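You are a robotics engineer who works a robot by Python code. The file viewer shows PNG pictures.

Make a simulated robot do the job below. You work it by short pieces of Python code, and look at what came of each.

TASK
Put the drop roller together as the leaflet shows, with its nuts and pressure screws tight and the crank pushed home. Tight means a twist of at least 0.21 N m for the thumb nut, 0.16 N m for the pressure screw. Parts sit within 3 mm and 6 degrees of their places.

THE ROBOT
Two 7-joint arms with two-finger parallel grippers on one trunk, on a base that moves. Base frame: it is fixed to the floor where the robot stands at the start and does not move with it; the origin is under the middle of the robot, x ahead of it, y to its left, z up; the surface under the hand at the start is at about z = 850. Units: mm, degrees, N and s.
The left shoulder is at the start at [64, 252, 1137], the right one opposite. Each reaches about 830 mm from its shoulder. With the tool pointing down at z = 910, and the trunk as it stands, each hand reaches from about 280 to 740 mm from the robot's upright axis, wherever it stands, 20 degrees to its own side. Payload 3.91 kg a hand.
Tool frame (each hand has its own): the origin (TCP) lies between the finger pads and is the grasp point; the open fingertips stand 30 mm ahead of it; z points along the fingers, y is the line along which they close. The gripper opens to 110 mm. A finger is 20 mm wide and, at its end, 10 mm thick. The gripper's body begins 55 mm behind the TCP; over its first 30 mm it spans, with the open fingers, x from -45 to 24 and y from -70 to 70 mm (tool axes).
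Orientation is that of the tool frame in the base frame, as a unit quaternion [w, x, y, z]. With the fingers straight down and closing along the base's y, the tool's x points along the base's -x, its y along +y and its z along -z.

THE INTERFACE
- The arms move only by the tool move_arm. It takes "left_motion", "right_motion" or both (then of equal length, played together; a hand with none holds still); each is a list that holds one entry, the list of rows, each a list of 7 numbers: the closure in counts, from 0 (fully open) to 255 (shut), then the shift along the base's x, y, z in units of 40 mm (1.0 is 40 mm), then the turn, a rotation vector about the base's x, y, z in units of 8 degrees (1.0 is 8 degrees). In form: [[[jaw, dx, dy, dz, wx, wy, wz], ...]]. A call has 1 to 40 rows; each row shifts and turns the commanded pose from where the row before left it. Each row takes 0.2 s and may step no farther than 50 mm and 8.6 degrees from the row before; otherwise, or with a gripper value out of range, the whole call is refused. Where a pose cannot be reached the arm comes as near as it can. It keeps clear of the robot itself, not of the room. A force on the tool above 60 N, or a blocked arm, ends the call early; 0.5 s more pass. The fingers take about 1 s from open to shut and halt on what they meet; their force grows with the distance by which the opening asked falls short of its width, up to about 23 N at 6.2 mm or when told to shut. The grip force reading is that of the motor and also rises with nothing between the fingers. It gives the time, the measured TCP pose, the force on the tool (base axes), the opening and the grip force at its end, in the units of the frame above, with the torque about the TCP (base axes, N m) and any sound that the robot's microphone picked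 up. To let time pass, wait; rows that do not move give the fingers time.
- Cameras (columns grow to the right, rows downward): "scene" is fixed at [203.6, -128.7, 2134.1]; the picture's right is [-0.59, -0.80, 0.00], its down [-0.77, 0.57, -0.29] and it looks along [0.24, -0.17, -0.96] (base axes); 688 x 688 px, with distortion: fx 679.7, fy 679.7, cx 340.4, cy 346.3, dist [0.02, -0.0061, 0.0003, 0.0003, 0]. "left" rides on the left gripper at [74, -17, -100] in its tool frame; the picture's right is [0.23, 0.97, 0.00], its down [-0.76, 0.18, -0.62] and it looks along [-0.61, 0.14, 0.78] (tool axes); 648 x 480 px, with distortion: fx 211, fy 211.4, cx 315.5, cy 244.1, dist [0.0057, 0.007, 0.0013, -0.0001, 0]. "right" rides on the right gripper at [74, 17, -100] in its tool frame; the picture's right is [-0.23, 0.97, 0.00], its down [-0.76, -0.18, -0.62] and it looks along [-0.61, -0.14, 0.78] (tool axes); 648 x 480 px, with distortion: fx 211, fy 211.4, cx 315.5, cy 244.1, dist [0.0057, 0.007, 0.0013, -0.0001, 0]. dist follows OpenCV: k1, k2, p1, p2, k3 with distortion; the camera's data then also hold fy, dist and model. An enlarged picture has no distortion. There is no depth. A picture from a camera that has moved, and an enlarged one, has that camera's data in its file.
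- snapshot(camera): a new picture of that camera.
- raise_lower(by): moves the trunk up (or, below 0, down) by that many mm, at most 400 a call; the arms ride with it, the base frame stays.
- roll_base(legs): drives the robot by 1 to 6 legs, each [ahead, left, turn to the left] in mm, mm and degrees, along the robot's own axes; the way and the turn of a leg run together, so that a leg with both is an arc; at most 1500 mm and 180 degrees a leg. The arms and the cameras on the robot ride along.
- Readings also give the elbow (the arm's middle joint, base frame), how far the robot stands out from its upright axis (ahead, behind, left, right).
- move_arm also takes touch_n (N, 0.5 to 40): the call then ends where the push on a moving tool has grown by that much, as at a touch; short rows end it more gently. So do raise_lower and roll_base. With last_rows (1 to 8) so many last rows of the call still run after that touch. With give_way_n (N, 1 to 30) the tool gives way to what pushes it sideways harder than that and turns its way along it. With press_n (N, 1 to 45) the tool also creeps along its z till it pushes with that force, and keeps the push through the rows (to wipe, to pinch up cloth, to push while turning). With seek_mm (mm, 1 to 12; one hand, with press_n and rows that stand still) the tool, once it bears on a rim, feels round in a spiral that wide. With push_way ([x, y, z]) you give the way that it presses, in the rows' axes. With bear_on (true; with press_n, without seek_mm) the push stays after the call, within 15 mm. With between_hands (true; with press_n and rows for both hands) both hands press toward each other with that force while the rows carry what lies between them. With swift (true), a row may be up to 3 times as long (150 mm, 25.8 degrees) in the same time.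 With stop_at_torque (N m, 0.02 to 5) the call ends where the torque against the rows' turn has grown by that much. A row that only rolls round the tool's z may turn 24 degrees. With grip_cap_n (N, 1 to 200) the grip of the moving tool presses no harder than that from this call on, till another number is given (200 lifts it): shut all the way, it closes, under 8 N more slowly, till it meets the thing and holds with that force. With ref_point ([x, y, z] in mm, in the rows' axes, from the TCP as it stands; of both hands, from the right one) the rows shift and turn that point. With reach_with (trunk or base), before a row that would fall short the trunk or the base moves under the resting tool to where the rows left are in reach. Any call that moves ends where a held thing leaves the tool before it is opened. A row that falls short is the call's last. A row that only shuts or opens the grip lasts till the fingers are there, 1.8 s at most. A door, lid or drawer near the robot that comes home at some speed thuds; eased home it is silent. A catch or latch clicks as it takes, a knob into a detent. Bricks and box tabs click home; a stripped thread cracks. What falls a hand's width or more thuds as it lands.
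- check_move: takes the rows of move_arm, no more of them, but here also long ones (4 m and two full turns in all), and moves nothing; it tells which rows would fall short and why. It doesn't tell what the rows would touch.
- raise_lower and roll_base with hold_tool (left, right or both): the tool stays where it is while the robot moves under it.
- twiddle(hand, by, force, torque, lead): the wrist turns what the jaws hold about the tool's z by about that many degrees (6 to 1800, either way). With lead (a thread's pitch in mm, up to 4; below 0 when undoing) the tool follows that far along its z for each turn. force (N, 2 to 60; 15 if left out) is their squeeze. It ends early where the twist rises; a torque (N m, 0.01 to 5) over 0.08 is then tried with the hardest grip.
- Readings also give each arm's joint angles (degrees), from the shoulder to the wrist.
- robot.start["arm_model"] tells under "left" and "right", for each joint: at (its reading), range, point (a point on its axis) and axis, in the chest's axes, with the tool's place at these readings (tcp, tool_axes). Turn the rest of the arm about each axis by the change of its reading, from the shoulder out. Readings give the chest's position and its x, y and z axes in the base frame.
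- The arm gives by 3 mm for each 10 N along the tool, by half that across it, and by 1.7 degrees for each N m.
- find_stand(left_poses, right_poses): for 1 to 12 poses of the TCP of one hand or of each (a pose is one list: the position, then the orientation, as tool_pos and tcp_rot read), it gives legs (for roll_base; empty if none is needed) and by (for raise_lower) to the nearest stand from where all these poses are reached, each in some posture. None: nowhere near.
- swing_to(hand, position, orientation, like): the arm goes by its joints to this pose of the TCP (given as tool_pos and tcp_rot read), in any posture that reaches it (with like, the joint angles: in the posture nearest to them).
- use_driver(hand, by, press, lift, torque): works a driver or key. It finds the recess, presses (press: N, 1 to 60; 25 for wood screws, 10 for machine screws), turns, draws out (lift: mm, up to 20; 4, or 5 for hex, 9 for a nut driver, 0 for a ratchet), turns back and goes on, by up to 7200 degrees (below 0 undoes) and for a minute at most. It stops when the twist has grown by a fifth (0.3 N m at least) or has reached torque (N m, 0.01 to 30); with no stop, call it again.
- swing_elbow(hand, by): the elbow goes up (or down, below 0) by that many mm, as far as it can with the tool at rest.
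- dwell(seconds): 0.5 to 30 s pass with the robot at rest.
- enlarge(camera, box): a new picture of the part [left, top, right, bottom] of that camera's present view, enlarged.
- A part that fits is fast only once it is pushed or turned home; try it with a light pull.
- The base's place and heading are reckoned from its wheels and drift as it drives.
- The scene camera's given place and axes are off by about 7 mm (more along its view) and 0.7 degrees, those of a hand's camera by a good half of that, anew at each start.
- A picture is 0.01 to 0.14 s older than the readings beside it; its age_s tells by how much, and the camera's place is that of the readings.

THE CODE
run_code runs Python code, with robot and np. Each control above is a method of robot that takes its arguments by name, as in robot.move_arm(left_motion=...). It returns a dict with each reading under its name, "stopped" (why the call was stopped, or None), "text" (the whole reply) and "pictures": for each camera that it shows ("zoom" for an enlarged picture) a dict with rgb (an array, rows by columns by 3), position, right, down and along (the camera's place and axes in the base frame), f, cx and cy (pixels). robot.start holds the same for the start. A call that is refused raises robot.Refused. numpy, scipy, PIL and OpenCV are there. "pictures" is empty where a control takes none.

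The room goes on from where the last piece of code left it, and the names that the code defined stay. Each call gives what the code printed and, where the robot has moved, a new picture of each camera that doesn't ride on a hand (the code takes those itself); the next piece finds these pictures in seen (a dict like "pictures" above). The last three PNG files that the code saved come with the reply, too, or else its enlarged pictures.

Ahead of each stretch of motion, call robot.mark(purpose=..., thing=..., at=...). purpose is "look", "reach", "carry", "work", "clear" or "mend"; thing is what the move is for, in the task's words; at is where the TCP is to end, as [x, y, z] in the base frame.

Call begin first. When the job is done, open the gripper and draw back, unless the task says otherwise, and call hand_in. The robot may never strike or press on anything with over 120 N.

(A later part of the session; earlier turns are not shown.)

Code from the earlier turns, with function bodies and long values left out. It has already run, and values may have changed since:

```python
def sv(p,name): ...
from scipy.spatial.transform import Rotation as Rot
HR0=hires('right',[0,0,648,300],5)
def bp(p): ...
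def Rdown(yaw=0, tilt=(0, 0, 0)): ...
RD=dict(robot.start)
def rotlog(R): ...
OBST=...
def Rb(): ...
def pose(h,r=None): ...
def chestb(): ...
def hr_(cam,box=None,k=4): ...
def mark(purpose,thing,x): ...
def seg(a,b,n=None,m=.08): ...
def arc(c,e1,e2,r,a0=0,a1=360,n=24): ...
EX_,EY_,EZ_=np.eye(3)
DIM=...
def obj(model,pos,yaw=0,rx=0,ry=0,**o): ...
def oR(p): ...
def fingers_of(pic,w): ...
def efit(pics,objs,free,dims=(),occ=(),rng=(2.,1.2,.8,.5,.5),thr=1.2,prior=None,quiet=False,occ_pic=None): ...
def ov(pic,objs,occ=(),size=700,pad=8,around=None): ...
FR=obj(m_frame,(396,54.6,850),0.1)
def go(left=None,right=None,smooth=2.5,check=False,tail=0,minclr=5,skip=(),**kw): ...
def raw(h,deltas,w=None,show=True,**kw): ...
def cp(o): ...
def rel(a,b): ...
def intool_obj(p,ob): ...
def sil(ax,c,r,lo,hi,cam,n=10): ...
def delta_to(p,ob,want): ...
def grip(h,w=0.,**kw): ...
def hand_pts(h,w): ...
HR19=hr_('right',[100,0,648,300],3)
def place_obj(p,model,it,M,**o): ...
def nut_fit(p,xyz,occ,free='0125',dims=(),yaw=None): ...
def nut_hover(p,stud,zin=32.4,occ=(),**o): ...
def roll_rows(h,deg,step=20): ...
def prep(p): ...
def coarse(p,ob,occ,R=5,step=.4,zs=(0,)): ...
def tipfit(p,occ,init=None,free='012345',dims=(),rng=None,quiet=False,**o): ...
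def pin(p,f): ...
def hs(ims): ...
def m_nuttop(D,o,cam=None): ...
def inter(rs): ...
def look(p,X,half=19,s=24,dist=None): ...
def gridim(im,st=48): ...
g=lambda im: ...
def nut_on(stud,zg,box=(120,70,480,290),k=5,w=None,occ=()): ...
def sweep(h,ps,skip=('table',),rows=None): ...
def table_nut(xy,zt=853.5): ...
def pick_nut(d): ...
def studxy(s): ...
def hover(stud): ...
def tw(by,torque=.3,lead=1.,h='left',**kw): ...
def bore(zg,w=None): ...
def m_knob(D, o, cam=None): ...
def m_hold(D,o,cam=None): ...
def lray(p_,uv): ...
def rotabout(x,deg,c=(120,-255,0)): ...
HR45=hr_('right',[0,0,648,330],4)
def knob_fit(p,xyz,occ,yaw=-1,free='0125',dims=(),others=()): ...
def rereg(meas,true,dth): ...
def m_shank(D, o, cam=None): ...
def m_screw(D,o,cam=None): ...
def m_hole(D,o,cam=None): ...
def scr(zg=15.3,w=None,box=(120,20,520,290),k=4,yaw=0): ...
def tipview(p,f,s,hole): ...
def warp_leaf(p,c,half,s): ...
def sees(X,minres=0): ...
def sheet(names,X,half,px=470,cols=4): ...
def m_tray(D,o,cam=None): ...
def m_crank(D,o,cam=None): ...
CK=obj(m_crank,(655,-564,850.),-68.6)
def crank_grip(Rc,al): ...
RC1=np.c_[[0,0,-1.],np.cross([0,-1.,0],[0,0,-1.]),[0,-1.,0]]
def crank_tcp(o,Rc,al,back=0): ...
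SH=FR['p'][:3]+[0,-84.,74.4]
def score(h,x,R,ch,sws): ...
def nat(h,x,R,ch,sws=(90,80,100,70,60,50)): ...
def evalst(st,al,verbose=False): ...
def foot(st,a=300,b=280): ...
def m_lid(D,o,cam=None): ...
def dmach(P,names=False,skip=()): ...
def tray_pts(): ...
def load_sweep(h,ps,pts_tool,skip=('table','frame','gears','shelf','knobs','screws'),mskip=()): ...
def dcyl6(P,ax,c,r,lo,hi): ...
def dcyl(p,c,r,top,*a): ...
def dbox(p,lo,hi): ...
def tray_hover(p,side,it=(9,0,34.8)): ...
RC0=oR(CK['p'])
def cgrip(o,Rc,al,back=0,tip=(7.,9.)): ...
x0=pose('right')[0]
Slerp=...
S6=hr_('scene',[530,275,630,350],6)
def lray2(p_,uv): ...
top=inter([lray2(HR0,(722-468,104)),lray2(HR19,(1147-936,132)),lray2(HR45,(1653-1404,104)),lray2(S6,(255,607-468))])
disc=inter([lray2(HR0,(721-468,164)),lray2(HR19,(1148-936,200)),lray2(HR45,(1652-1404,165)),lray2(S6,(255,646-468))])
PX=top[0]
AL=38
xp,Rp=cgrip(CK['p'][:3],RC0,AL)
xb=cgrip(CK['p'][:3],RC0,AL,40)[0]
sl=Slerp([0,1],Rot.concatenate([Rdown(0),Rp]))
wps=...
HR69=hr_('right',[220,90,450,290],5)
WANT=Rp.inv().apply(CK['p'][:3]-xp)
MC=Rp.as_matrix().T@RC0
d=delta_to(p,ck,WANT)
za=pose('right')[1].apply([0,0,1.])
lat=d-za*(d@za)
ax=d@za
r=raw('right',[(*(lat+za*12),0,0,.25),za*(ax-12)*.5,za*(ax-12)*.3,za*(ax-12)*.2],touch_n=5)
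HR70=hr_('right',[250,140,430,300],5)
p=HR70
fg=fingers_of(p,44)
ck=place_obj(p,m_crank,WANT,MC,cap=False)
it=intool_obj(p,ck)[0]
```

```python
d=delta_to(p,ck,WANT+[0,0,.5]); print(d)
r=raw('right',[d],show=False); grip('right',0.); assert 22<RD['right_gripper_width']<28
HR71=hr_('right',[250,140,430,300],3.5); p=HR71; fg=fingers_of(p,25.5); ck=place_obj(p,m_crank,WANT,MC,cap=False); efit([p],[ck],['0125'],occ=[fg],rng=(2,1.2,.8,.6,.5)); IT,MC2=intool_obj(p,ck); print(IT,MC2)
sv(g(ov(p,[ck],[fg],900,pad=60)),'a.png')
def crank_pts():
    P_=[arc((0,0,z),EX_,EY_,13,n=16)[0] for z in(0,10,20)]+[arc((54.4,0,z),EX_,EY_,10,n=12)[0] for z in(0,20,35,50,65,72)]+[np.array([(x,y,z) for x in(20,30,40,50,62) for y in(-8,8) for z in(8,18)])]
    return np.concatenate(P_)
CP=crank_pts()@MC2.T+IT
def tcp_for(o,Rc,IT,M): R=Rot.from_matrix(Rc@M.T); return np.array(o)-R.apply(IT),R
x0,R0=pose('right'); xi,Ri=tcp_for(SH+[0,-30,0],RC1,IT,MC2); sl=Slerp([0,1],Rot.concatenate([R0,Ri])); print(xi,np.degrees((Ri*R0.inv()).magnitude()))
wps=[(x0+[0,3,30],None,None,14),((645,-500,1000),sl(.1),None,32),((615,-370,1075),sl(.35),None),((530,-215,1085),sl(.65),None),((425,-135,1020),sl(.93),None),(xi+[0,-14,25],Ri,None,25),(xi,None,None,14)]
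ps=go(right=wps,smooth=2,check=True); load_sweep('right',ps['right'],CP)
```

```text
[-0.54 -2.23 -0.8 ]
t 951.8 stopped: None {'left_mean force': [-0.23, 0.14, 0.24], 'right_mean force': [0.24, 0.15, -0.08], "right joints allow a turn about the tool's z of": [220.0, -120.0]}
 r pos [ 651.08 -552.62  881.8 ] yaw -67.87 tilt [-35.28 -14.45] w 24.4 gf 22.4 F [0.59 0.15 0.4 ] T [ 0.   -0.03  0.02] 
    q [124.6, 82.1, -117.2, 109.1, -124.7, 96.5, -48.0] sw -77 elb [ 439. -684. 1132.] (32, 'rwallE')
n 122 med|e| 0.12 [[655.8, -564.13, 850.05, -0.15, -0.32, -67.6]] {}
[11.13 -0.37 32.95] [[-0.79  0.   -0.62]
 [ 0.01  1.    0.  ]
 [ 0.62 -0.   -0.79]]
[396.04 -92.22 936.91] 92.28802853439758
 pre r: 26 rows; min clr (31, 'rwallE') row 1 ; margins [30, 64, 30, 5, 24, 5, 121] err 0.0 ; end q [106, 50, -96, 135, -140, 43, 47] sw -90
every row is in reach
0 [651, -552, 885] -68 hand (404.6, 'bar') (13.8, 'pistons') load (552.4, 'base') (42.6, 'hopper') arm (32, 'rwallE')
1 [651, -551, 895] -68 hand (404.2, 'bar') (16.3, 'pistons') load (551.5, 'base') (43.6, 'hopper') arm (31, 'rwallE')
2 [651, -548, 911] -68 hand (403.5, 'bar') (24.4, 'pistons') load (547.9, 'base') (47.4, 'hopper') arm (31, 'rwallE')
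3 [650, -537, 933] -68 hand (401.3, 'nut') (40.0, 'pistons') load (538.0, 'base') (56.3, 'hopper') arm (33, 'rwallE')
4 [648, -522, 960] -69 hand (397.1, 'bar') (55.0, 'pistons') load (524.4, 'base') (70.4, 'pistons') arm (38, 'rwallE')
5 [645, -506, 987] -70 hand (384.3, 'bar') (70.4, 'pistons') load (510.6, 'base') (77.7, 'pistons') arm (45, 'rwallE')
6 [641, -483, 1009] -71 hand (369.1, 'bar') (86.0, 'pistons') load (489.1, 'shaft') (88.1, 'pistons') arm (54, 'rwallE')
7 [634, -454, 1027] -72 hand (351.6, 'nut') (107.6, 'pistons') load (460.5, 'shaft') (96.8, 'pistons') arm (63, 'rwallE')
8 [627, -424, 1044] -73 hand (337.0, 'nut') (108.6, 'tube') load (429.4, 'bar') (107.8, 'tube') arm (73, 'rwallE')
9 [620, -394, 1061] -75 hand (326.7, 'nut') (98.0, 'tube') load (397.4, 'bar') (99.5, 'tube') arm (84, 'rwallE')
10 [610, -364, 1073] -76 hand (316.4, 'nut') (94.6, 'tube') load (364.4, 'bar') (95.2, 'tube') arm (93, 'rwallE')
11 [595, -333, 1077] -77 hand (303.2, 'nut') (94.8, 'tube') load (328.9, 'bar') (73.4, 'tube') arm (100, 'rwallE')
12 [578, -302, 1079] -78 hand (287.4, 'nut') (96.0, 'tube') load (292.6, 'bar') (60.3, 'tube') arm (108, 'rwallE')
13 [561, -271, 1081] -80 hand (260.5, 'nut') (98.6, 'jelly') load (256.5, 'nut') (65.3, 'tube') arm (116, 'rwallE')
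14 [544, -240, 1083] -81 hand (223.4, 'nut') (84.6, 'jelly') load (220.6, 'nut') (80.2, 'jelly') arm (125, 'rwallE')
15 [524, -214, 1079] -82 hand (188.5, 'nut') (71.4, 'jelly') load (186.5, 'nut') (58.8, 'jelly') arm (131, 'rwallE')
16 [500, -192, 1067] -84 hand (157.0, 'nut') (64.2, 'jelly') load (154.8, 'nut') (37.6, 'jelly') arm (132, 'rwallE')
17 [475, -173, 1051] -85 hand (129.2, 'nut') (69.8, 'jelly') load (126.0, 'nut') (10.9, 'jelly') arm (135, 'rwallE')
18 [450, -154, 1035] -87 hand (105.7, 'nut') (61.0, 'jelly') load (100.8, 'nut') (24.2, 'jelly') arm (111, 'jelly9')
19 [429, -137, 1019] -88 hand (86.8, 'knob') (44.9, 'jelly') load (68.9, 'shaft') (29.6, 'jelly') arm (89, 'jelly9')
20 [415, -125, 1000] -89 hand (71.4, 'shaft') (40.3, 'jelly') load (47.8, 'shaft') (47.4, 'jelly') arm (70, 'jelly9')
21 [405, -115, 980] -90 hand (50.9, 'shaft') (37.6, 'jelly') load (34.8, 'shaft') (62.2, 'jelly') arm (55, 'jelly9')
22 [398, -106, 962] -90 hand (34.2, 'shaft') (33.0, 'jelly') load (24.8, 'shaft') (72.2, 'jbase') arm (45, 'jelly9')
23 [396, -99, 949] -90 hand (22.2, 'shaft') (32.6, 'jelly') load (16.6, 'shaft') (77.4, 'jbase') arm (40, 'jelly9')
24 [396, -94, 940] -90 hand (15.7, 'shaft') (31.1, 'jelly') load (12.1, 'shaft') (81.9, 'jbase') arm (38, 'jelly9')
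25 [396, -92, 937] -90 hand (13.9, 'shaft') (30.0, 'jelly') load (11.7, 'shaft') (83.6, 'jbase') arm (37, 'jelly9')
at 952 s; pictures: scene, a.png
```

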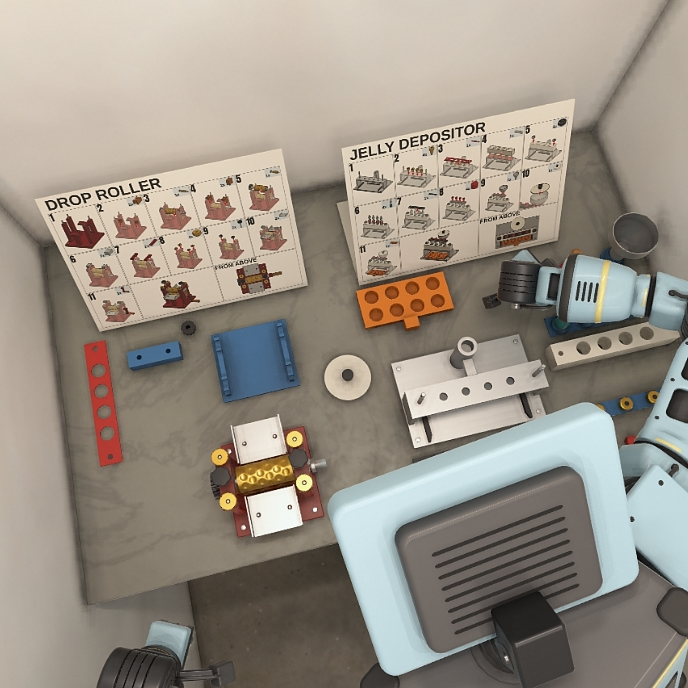

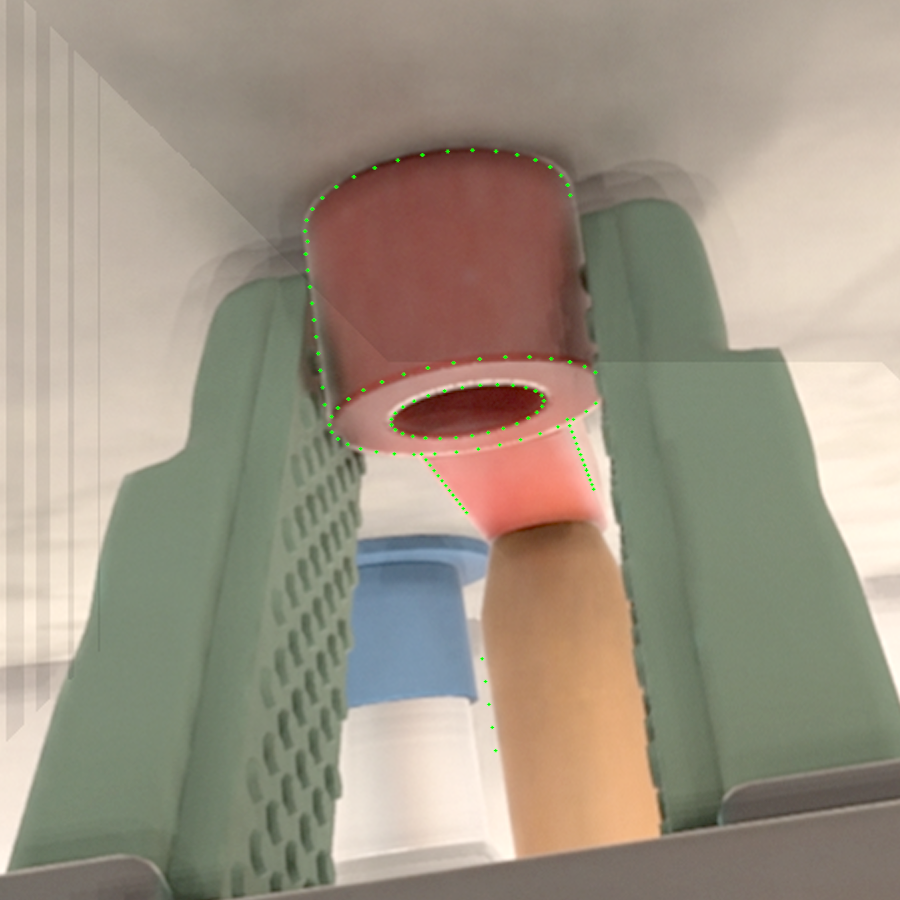

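```python
wps=[(x0+[0,3,30],None,None,14),((645,-500,1000),sl(.1),None,32),((620,-360,1080),sl(.35),None),((550,-180,1085),sl(.65),None),((440,-110,1030),sl(.93),None),(xi+[0,-10,28],Ri,None,25),(xi,None,None,14)]
ps=go(right=wps,smooth=2,check=True)
worst=min(min(float(OBST[n_](p_[1].apply(CP)+p_[0]).min()) for n_ in('jelly','tube')) for p_ in ps['right']); wm=min(dmach(np.r_[p_[1].apply(CP),p_[1].apply(hand_pts('right',25))]+p_[0])[0] for p_ in ps['right']); print(worst,wm)
assert worst>25 and wm[0]>9
mark('carry','crank',xi+[0,30,0]); go(right=wps,smooth=2)
HR72=hr_('right',[200,20,480,300],5); sv(HR72['rgb'],'a.png')
```

```text
pre r: 27 rows; min clr (31, 'rwallE') row 1 ; margins [30, 64, 30, 7, 24, 5, 121] err 0.0 ; end q [105, 50, -95, 135, -140, 43, 46] sw -91
every row is in reach
41.99891158048365 (11.5, 'shaft')
 pre r: 27 rows; min clr (31, 'rwallE') row 1 ; margins [30, 64, 30, 7, 24, 5, 121] err 0.0 ; end q [105, 50, -95, 135, -140, 43, 46] sw -91
t 957.6 stopped: None {"right joints allow a turn about the tool's z of": [200.0, -250.0]}
 r pos [396.74 -93.16 938.3 ] yaw -90.16 tilt [51.69  0.45] w 24.4 gf 23.1 F [-0.58 -0.68 -1.2 ] T [-0.05  0.01  0.  ] 
    q [106.0, 50.0, -96.9, 135.1, -140.1, 41.9, 46.8] sw -89 elb [ 521. -522. 1093.] (38, 'jelly9')
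at 958 s; pictures: scene, a.png
```

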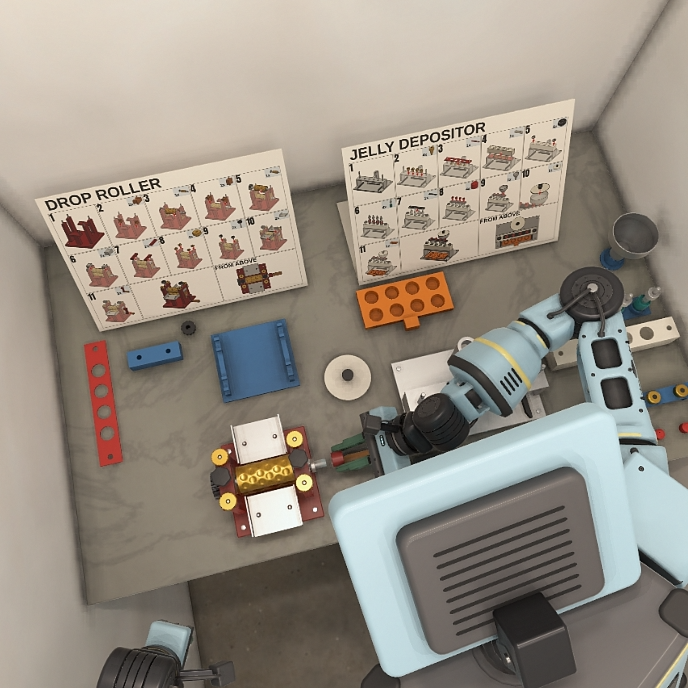

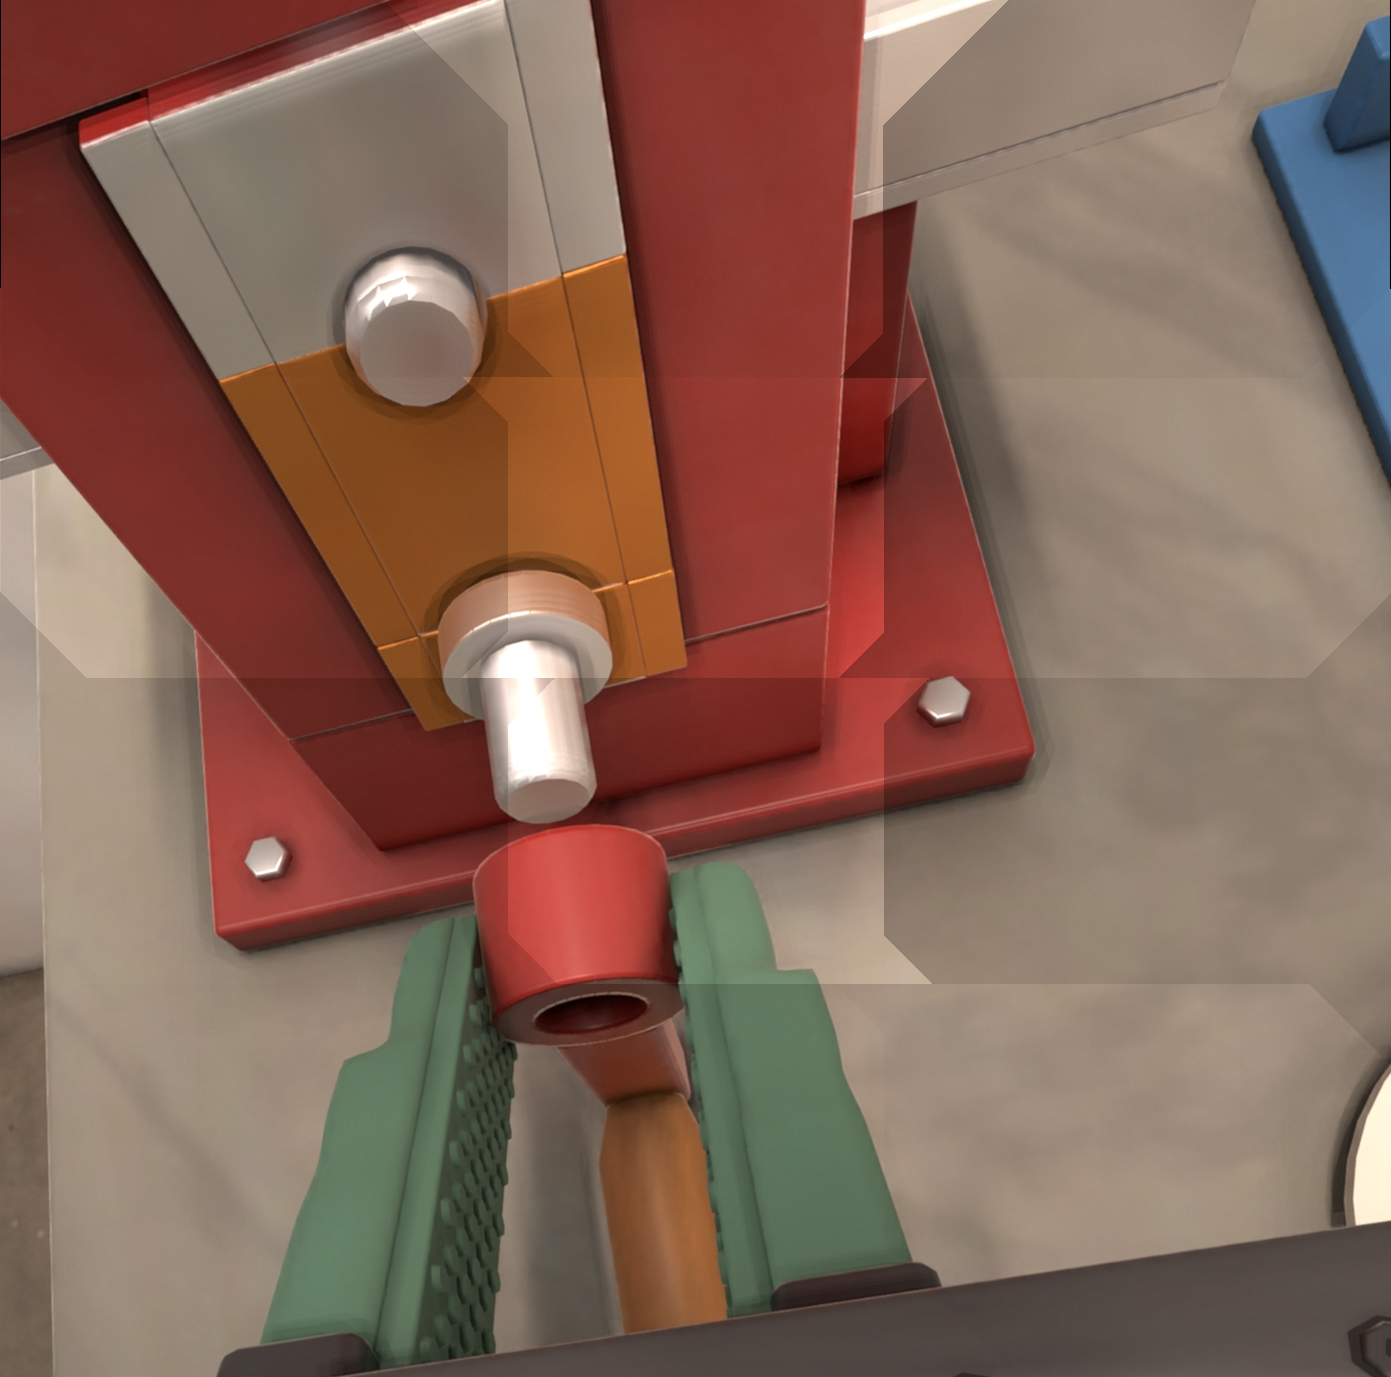

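```python
DIM.update(sv0=76.9,sv1=83.7,sv2=103.7,sfr2=7.,cr2=11.85,fv=74.,fu=21.6,za=74.4,zb=120.4,pv2=69.9,bu=45.9)
EZ_=np.array([0,0,1.])
def m_side(D,o,cam=None):
    za,zb=D['za'],D['zb']; fv=-D['fv']; fu=D['fu']; E=[]
    E+=[seg((s*fu,fv,54),(s*fu,fv,140),24) for s in(1,-1)]+[seg((s*9,fv,z),(s*fu,fv,z),6) for s in(1,-1) for z in(za,zb)]
    E+=[seg((s*D['bu'],-D['pv2'],12),(s*D['bu'],-D['pv2'],140),24) for s in(1,-1)]
    E+=[seg((s*24,-D['pv2'],DIM['hs']),(s*D['bu'],-D['pv2'],DIM['hs']),6) for s in(1,-1)]
    return E,[([-fu,fv,53],[fu,0,141])]
def m_shaft(D,o,cam=None):
    # origin: middle of the collar's outer face; y along the frame's v
    L=D['sv2']-D['sv1']; cl=D['sv1']-D['sv0']; r=D['sfr2']; R=D['cr2']
    E=[arc((0,0,0),EX_,EZ_,R,n=40),arc((0,cl,0),EX_,EZ_,R,n=40),arc((0,-L,0),EX_,EZ_,r-1.3,n=24),arc((0,0,0),EX_,EZ_,r,n=24)]+sil(1,(0,0),r,-L+2,-1,cam,12)+sil(1,(0,0),R,.5,cl-.5,cam,5)
    return E,[('cyl',1,(0,0),R,0,cl),('cyl',1,(0,0),r,-L+1.3,0)]
def side_fit(p,occ):
    f=obj(m_side,FR['p'][:3],FR['p'][5]); sh=obj(m_shaft,SH+[0,.3,0]); coarse(p,sh,occ,R=4,step=.5); f['p'][:3]+=sh['p'][:3]-SH
    efit([p],[f],['012'],occ=occ+[sh],rng=(2,1.2,.8,.6,.5)); efit([p],[sh],['012'],occ=occ,rng=(1.2,.8,.6,.5)); return f,sh
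def crank_fit(p,occ,it,M):
    ck=place_obj(p,m_crank,it,M,cap=False); base=oR(ck['p']); x=ck['p'][:3].copy()
    def mdl(D,o,cam=None):
        E,Bx=m_crank(D,o,cam); return E,Bx
    efit([p],[ck],['012345'],occ=occ,rng=(1.5,1.,.8,.6,.5),prior=[2,2,2,2,2,2]); return ck
p=HR72; fg=fingers_of(p,24.4); ck=crank_fit(p,[fg],IT,MC2); print(intool_obj(p,ck)[0]); print(oR(ck['p']).round(3))
f,sh=side_fit(p,[fg,ck]); print('shaft in frame',rel(sh,f)[0],'hub - collar',ck['p'][:3]-sh['p'][:3],'hub - frame',rel(ck,f)[0]-[0,-83.7,74.4])
sv(g(ov(p,[ck,sh,f],[fg],1300)),'a.png')
S7=hr_('scene',[290,430,390,500],6); ck2=cp(ck); ck2['p'][:3]-=sh['p'][:3]-SH; efit([S7],[ck2],['01'],rng=(2,1.2,.8,.6)); sh2=obj(m_shaft,SH); efit([S7],[sh2],['01'],rng=(2,1.2,.8,.6)); print('scene',ck2['p'][:3]-sh2['p'][:3]); sv(g(ov(S7,[ck2,sh2],[],900)),'b.png')
```

```text
n 120 med|e| 0.10 [[396.75, -59.14, 927.76, 90.35, 1.3, -89.68]] {}
[12.39 -0.24 31.05]
[[-0.01  1.    0.01]
 [ 0.01  0.01 -1.  ]
 [-1.   -0.01 -0.01]]
n 100 med|e| 0.17 [[395.35, 57.51, 850.64, 0.0, 0.0, -0.1]] {}
n 125 med|e| 0.05 [[395.54, -28.46, 927.76, 0.0, 0.0, 0.0]] {}
shaft in frame [  0.35 -85.97  77.12] hub - collar [  1.2  -30.68  -0.  ] hub - frame [  1.6  -32.95   2.72]
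n 82 med|e| 0.28 [[397.42, -60.58, 925.4, 90.35, 1.3, -89.68]] {}
n 142 med|e| 0.20 [[395.92, -29.24, 925.4, 0.0, 0.0, 0.0]] {}
scene [  1.5  -31.34  -0.  ]
at 958 s; pictures: a.png, b.png
```

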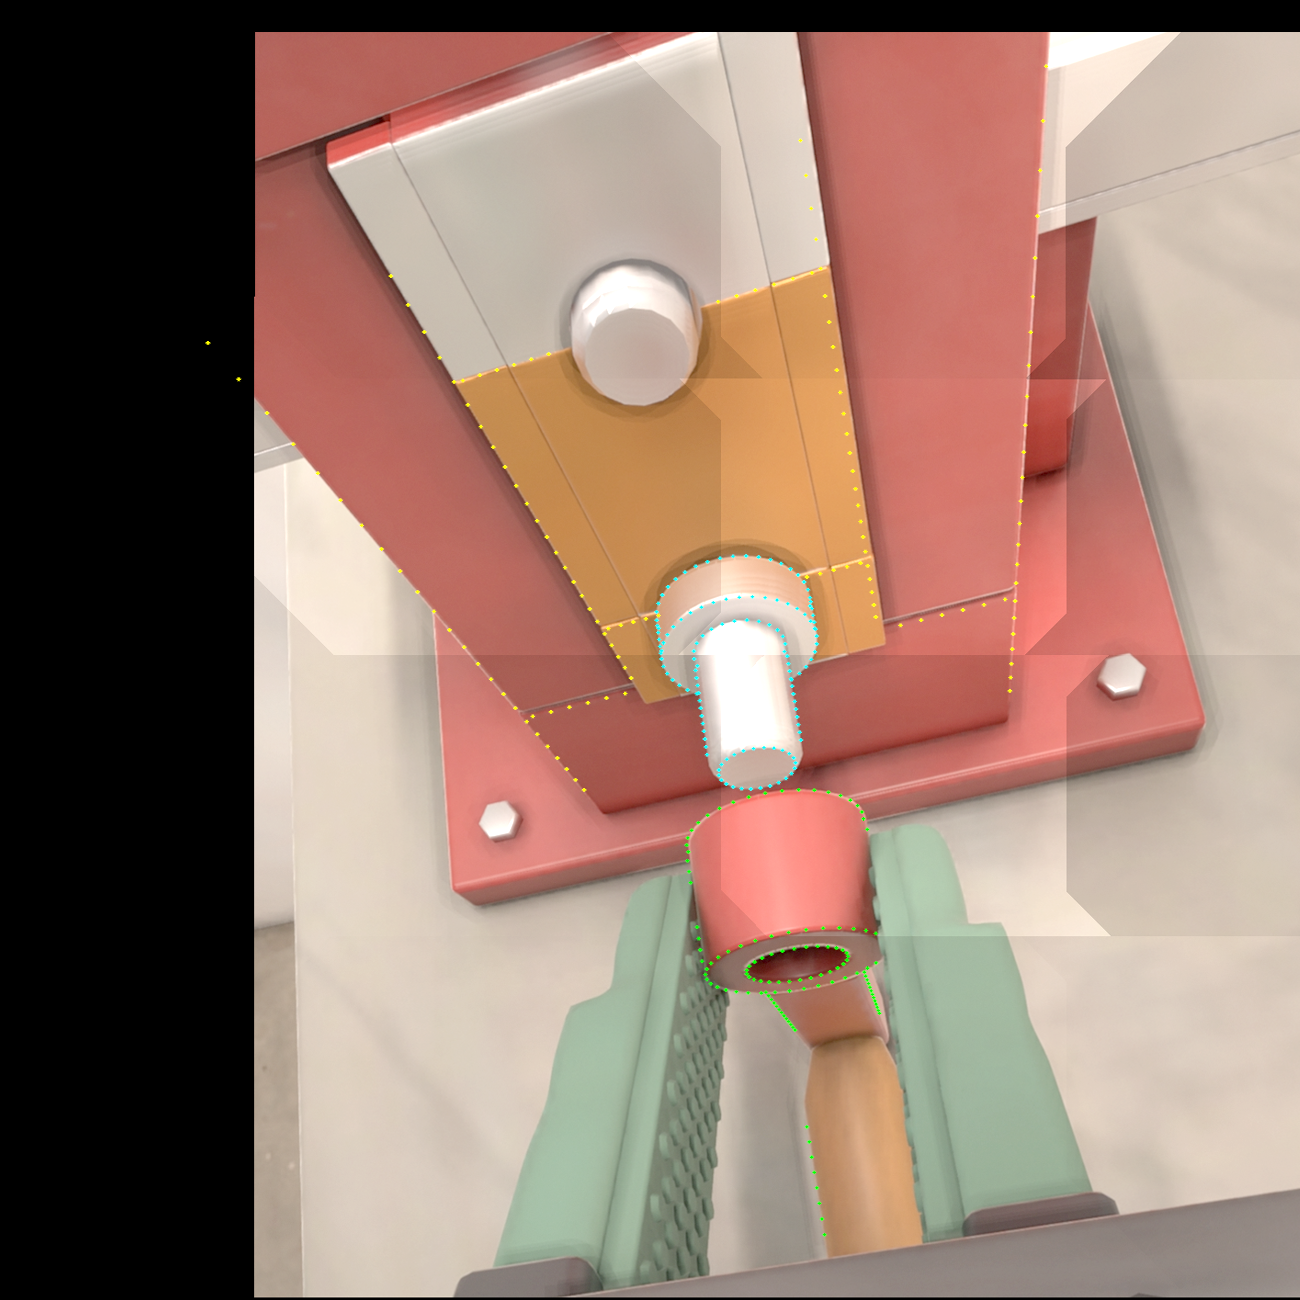

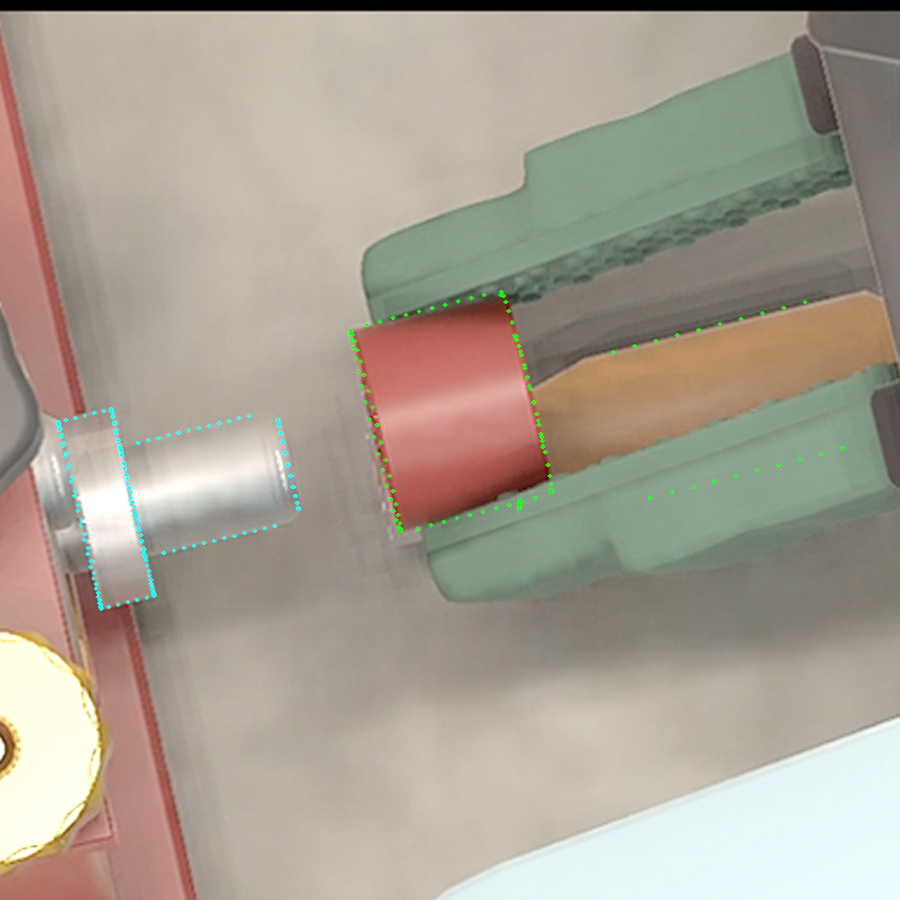

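```python
def m_flange(D,o,cam=None): E,Bx=m_side(D,o,cam); return E[:6],Bx
def m_cheek(D,o,cam=None): E,Bx=m_side(D,o,cam); return E[6:],Bx
for mdl,free in ((m_flange,'012'),(m_flange,'0123'),(m_flange,'012345'),(m_cheek,'012')):
    f2=dict(cp(f),model=mdl); f2['p'][:3]+=[0,-.7,1.5]; efit([p],[f2],[free],occ=[fg,ck,sh],rng=(2,1.2,.8,.6,.5),prior=[{'0':3,'1':3,'2':3,'3':.4,'4':.4,'5':.4}[c] for c in free]); print('   axis at flange',f2['p'][:3]+oR(f2['p'])@[0,-74,74.4])
for r_c,r_s in ((11.85,7.),(12.,7.)):
    DIM.update(cr2=r_c,sfr2=r_s); s2=cp(sh); efit([p],[s2],['012'],occ=[fg,ck],rng=(1.,.8,.6,.5),prior=[5,5,5])
for R_ in (13.02,13.2):
    DIM['cR']=R_; c2=cp(ck); efit([p],[c2],['012'],occ=[fg],rng=(1.,.8,.6,.5),prior=[5,5,5]); print(intool_obj(p,c2)[0])
DIM['cR']=13.02
print(bp(p)['position'])
L1=look(S7,ck2['p'][:3]+[0,-10,0],half=18,s=22); L2=look(S7,SH+[0,0,0],half=18,s=22); sv(hs([gridim(g(L1['rgb']),44),gridim(g(L2['rgb']),44)]),'a.png')
```

```text
n 60 med|e| 0.06 [[396.28, 54.89, 854.92, 0.0, 0.0, -0.1]] {}
   axis at flange [396.15 -19.11 929.32]
n 65 med|e| 0.08 [[396.28, 58.71, 855.28, 1.92, 0.0, -0.1]] {}
   axis at flange [396.15 -17.74 927.16]
n 71 med|e| 0.12 [[395.06, 58.51, 855.37, 1.88, 0.39, 0.28]] {}
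   axis at flange [395.93 -17.9  927.29]
n 56 med|e| 0.08 [[395.48, 57.36, 852.85, 0.0, 0.0, -0.1]] {}
   axis at flange [395.36 -16.64 927.25]
n 125 med|e| 0.04 [[395.54, -28.47, 927.77, 0.0, 0.0, 0.0]] {}
n 125 med|e| 0.05 [[395.42, -27.93, 926.95, 0.0, 0.0, 0.0]] {}
n 119 med|e| 0.08 [[396.76, -59.19, 927.88, 90.35, 1.3, -89.68]] {}
[12.46 -0.23 30.94]
n 112 med|e| 0.10 [[396.68, -58.95, 927.19, 90.35, 1.3, -89.68]] {}
[12.06 -0.3  31.55]
[ 413.99 -121.72 1054.91]
at 958 s; pictures: a.png
```

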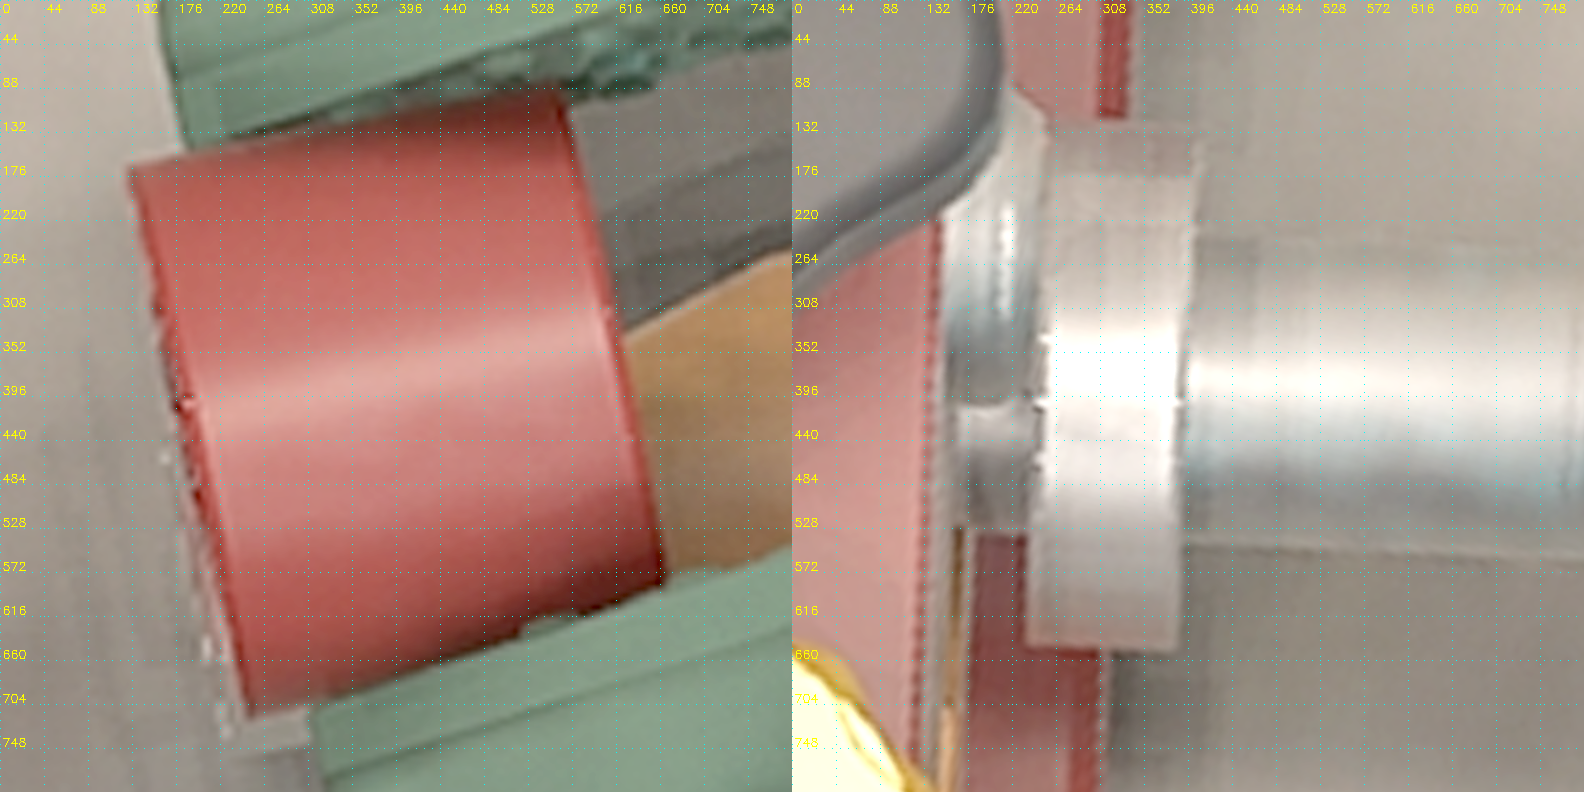

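```python
DIM.update(cr2=12.,sfr2=7.)
rv=np.degrees(rotlog(RC1@oR(ck['p']).T)); print(rv)
rv=np.clip(rv,-.6,.6)*.7; x0,R0=pose('right'); arm=R0.apply(IT); comp=-np.cross(np.radians(rv),arm)
mark('work','crank',x0+[-1.3,31,-.6])
rows=[(-1.3+comp[0],5+comp[1],-.6+comp[2],*rv),(0,3,0)]+[(0,1.25,0)]*6+[(0,2.5,0)]*7
r=raw('right',rows,touch_n=8); print('advanced',pose('right')[0]-x0); print(r['text'][:90])
def ins_look():
    p=hr_('right',[230,90,440,300],5); fg=fingers_of(p,RD['right_gripper_width']); ck=crank_fit(p,[fg],ITN[0],MC2); f=obj(m_cheek,FR['p'][:3]+[0,2,2],FR['p'][5]); efit([p],[f],['012'],occ=[fg,ck],rng=(2.5,1.5,1,.6,.5))
    print('in tool',intool_obj(p,ck)[0],'hub in frame',rel(ck,f)[0]); sv(g(ov(p,[ck],[fg],900,pad=130)),'a.png')
    s=hr_('scene',[290,430,390,500],6); L=look(s,SH+[0,-8,0],half=28,s=16); sv(gridim(g(L['rgb']),80),'b.png'); return p,ck,s
ITN=[intool_obj(p,ck)[0]]; HR73,ck,S8=ins_look()
```

```text
[-0.36 -0.5  -0.82]
t 960.9 stopped: None {"right joints allow a turn about the tool's z of": [200.0, -260.0], 'heard': 'snap'}
 r pos [394.73 -61.34 937.2 ] yaw -90.16 tilt [51.64 -0.07] w 24.4 gf 22.9 F [-0.65 -2.79 -0.3 ] T [0.04 0.05 0.18] 
    q [105.3, 43.9, -95.2, 130.8, -140.1, 44.2, 47.7] sw -91 elb [ 526. -487. 1087.] (32, 'jelly6')
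advanced [-2.01 31.82 -1.1 ]
time: 960.9
left_tool_pos: [227.6, 137.8, 1103.3]
left_tcp_rot: [-0.003, -0.353, 0.936, 0.
n 112 med|e| 0.10 [[394.71, -28.46, 927.09, 89.56, 0.59, -89.41]] {}
n 51 med|e| 0.12 [[395.13, 56.5, 852.82, 0.0, 0.0, -0.1]] {}
in tool [11.57 -0.4  32.4 ] hub in frame [ -0.27 -84.96  74.27]
at 961 s; pictures: scene, a.png, b.png
```

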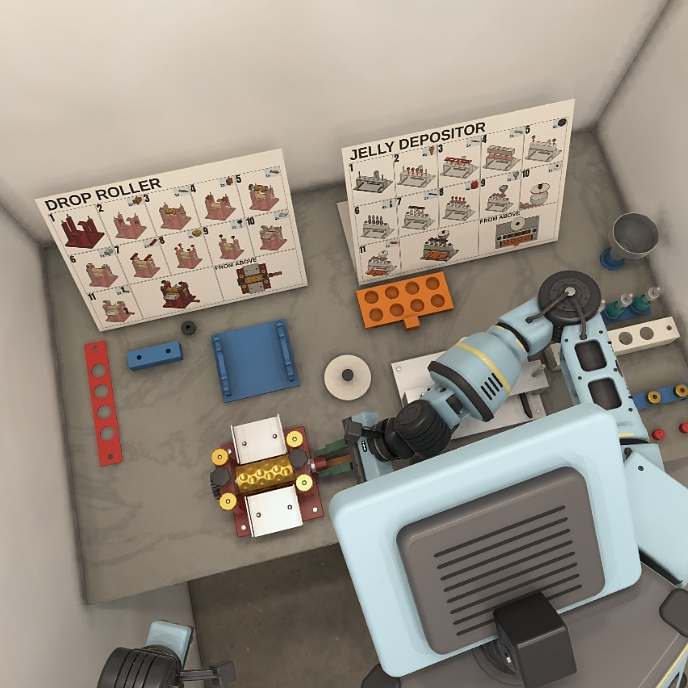

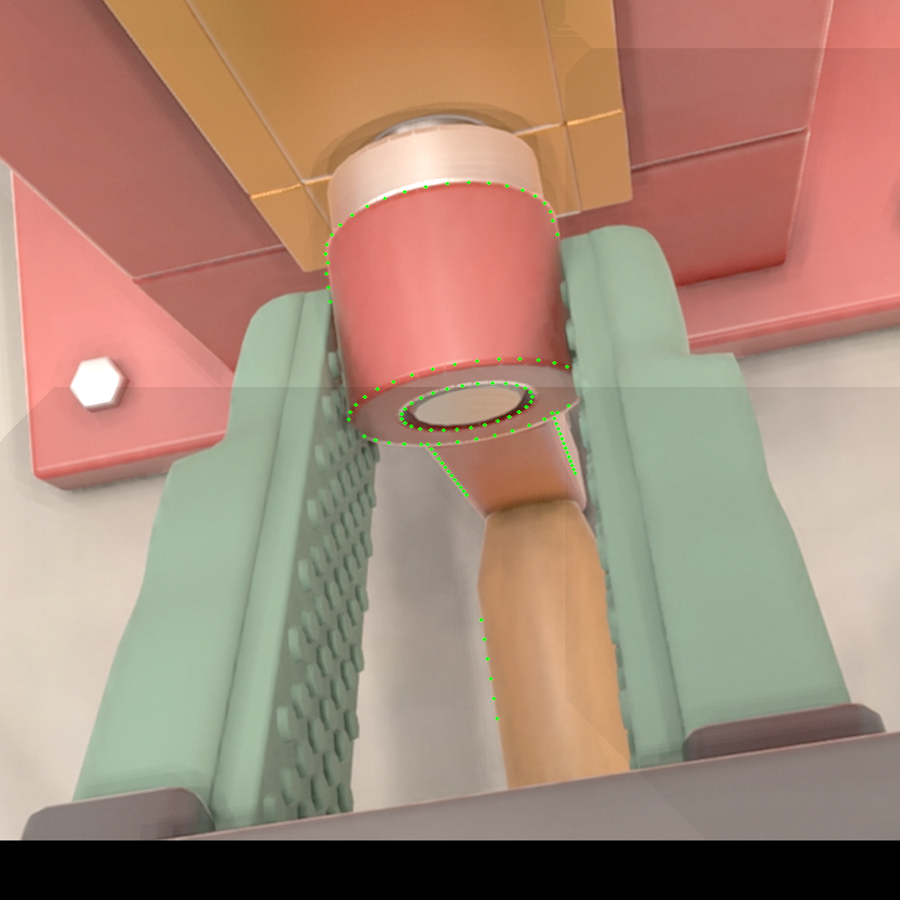

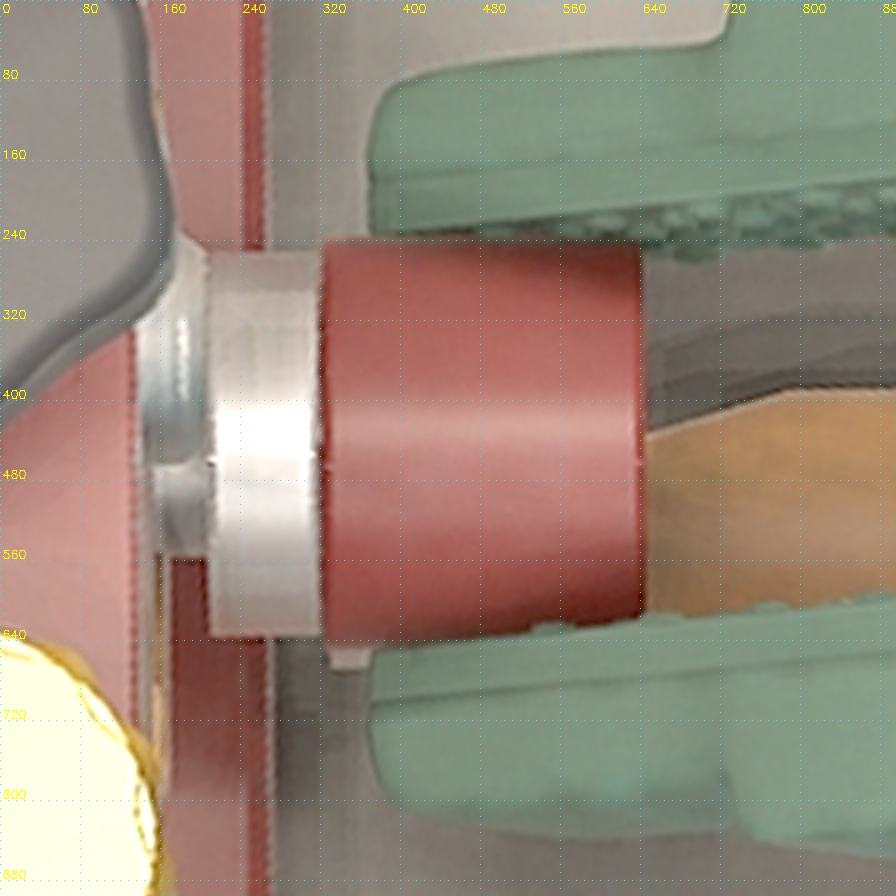

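```python
import inspect
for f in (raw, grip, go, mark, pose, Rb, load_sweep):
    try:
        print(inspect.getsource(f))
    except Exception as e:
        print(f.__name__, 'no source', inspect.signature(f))
print(pose('right'))
im=hr_('scene',[200,405,380,545],6)
print(type(im))
```

```text
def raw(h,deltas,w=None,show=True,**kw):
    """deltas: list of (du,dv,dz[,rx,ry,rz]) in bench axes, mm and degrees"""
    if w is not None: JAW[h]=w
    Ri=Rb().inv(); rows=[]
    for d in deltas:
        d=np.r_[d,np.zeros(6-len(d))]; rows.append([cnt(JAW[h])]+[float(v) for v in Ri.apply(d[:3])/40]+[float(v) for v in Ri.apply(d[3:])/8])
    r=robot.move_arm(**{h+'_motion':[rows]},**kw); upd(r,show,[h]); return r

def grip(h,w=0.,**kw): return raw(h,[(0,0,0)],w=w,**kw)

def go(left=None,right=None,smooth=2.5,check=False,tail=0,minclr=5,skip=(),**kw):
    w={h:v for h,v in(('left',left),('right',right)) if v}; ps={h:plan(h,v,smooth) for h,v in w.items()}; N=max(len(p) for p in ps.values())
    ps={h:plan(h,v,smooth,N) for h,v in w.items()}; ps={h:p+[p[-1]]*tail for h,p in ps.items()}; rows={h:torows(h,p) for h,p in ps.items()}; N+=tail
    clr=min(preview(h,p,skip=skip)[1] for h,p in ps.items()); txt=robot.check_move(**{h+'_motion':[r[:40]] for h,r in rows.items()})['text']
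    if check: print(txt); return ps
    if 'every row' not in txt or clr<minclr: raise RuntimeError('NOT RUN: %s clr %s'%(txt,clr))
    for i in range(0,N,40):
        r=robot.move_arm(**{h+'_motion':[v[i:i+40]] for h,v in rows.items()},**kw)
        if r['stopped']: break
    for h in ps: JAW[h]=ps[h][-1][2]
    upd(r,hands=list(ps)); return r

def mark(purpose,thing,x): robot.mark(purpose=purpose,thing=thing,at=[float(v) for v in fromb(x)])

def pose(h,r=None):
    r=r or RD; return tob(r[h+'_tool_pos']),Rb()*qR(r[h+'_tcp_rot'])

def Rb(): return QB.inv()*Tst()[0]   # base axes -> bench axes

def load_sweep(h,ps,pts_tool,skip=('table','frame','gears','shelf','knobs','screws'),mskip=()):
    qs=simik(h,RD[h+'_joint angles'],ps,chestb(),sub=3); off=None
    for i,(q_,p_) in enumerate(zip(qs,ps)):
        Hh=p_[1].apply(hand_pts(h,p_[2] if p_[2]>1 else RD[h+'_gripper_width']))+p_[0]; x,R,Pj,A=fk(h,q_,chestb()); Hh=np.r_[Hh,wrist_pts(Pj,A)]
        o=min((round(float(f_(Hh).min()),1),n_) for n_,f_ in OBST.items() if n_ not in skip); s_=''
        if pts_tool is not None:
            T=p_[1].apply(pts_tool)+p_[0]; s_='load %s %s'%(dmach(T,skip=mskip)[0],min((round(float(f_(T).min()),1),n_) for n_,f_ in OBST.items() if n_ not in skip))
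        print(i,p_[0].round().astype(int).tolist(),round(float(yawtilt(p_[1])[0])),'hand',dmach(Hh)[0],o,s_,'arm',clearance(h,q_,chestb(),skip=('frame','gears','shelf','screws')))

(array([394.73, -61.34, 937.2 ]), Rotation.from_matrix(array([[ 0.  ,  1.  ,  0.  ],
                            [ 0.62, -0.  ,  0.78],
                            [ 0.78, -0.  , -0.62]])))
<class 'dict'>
at 961 s; pictures: 1191_zoom.png, 1192_zoom.png, 1193_zoom.png
```

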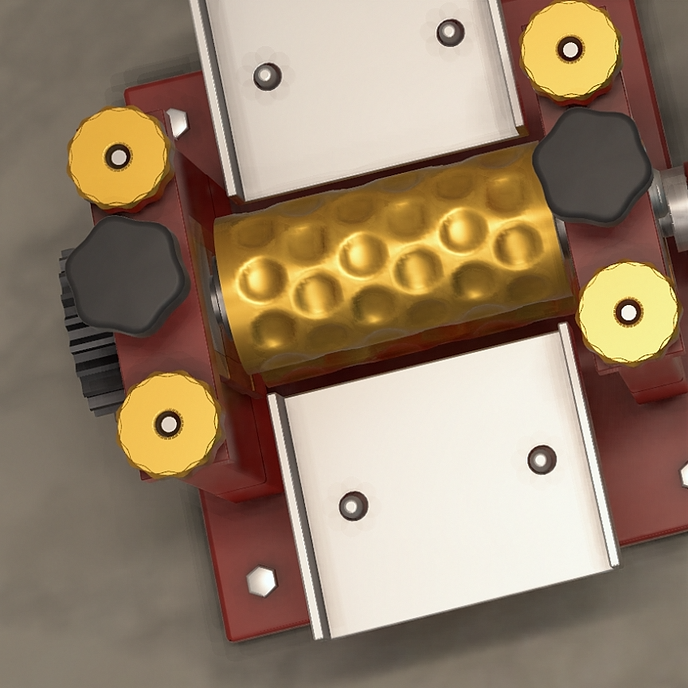

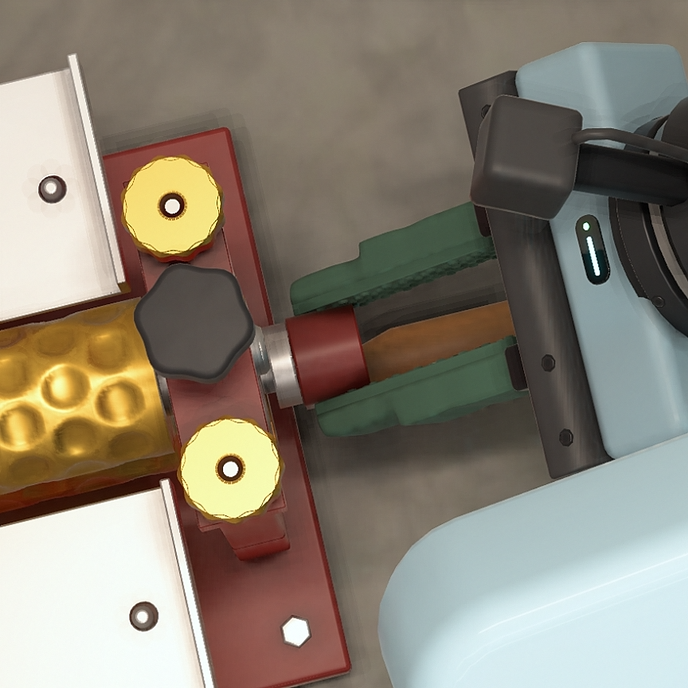

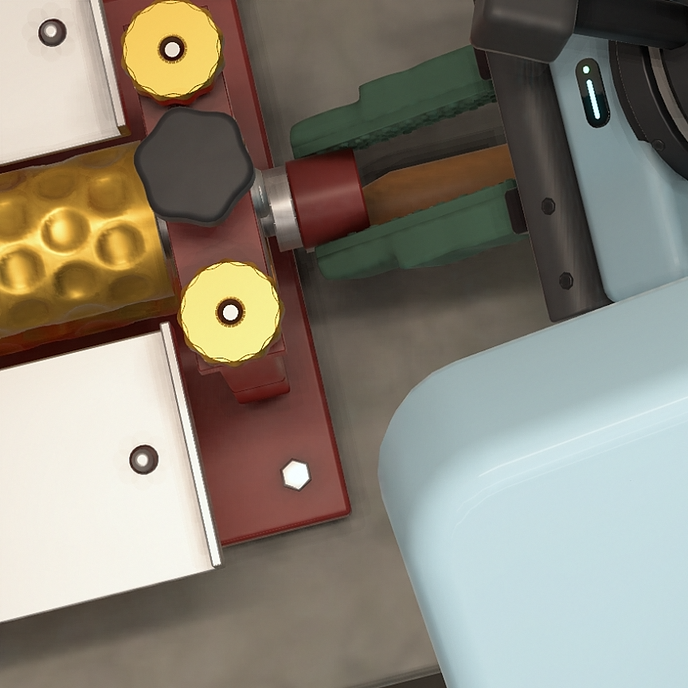

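```python
x0=pose('right')[0].copy()
mark('work','crank',x0+np.array([0,2,0]))
pw=[float(v) for v in Rb().inv().apply([0,1,0])]
r=raw('right',[(0,0,0)]*4,press_n=13,push_way=pw)
print(r['text'])
print(pose('right')[0]-x0)
```

```text
t 961.9 stopped: None {'left_mean force': [-0.06, 0.08, -0.15], 'right_mean force': [-3.84, -7.67, -0.03], "right joints allow a turn about the tool's z of": [200.0, -260.0]}
 r pos [394.34 -59.43 936.9 ] yaw -90.51 tilt [51.41 -0.36] w 24.4 gf 22.9 F [ -0.12 -13.56   0.5 ] T [-0.05 -0.04  0.1 ] 
    q [105.3, 43.5, -95.0, 130.5, -139.9, 44.6, 47.8] sw -91 elb [ 527. -486. 1087.] (32, 'jelly6')
time: 961.9
left_tool_pos: [227.7, 136.0, 1103.8]
left_tcp_rot: [-0.002, -0.352, 0.936, 0.006]
left_wrist_force: [-0.5, -1.0, 0.2]
left_mean force: [-0.06, 0.08, -0.15]
left_torque: [-0.01, -0.01, 0.01]
left_gripper_width: 44.3
left_grip_force: 0.1
left_joint angles: [119.0, 66.6, -63.4, 120.5, -73.4, 114.8, -90.8]
left_elbow: [25.3, 325.6, 1161.7]
right_tool_pos: [339.7, -209.8, 936.9]
right_tcp_rot: [-0.237, 0.755, 0.491, 0.363]
right_wrist_force: [-5.5, -12.4, 0.5]
right_mean force: [-3.84, -7.67, -0.03]
right_torque: [-0.06, -0.02, 0.1]
right_gripper_width: 24.4
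right_grip_force: 22.9
right_joint angles: [105.3, 43.5, -95.0, 130.5, -139.9, 44.6, 47.8]
right_elbow: [293.7, -653.5, 1086.0]
right joints allow a turn about the tool's z of: [200.0, -260.0]
trunk travel left (down, up): [-401.0, 113.0]
robot x, y, heading: [-96.0, -255.1, 9.9]
stands out: [476.0, 290.0, 620.0, 526.0]
chest position: [-56.5, -248.1, 1149.3]
chest axes: [[0.8821, 0.1522, -0.4457], [-0.1695, 0.9855, 0.001], [0.4394, 0.0746, 0.8952]]
[-0.39  1.9  -0.3 ]
at 962 s; pictures: scene
```

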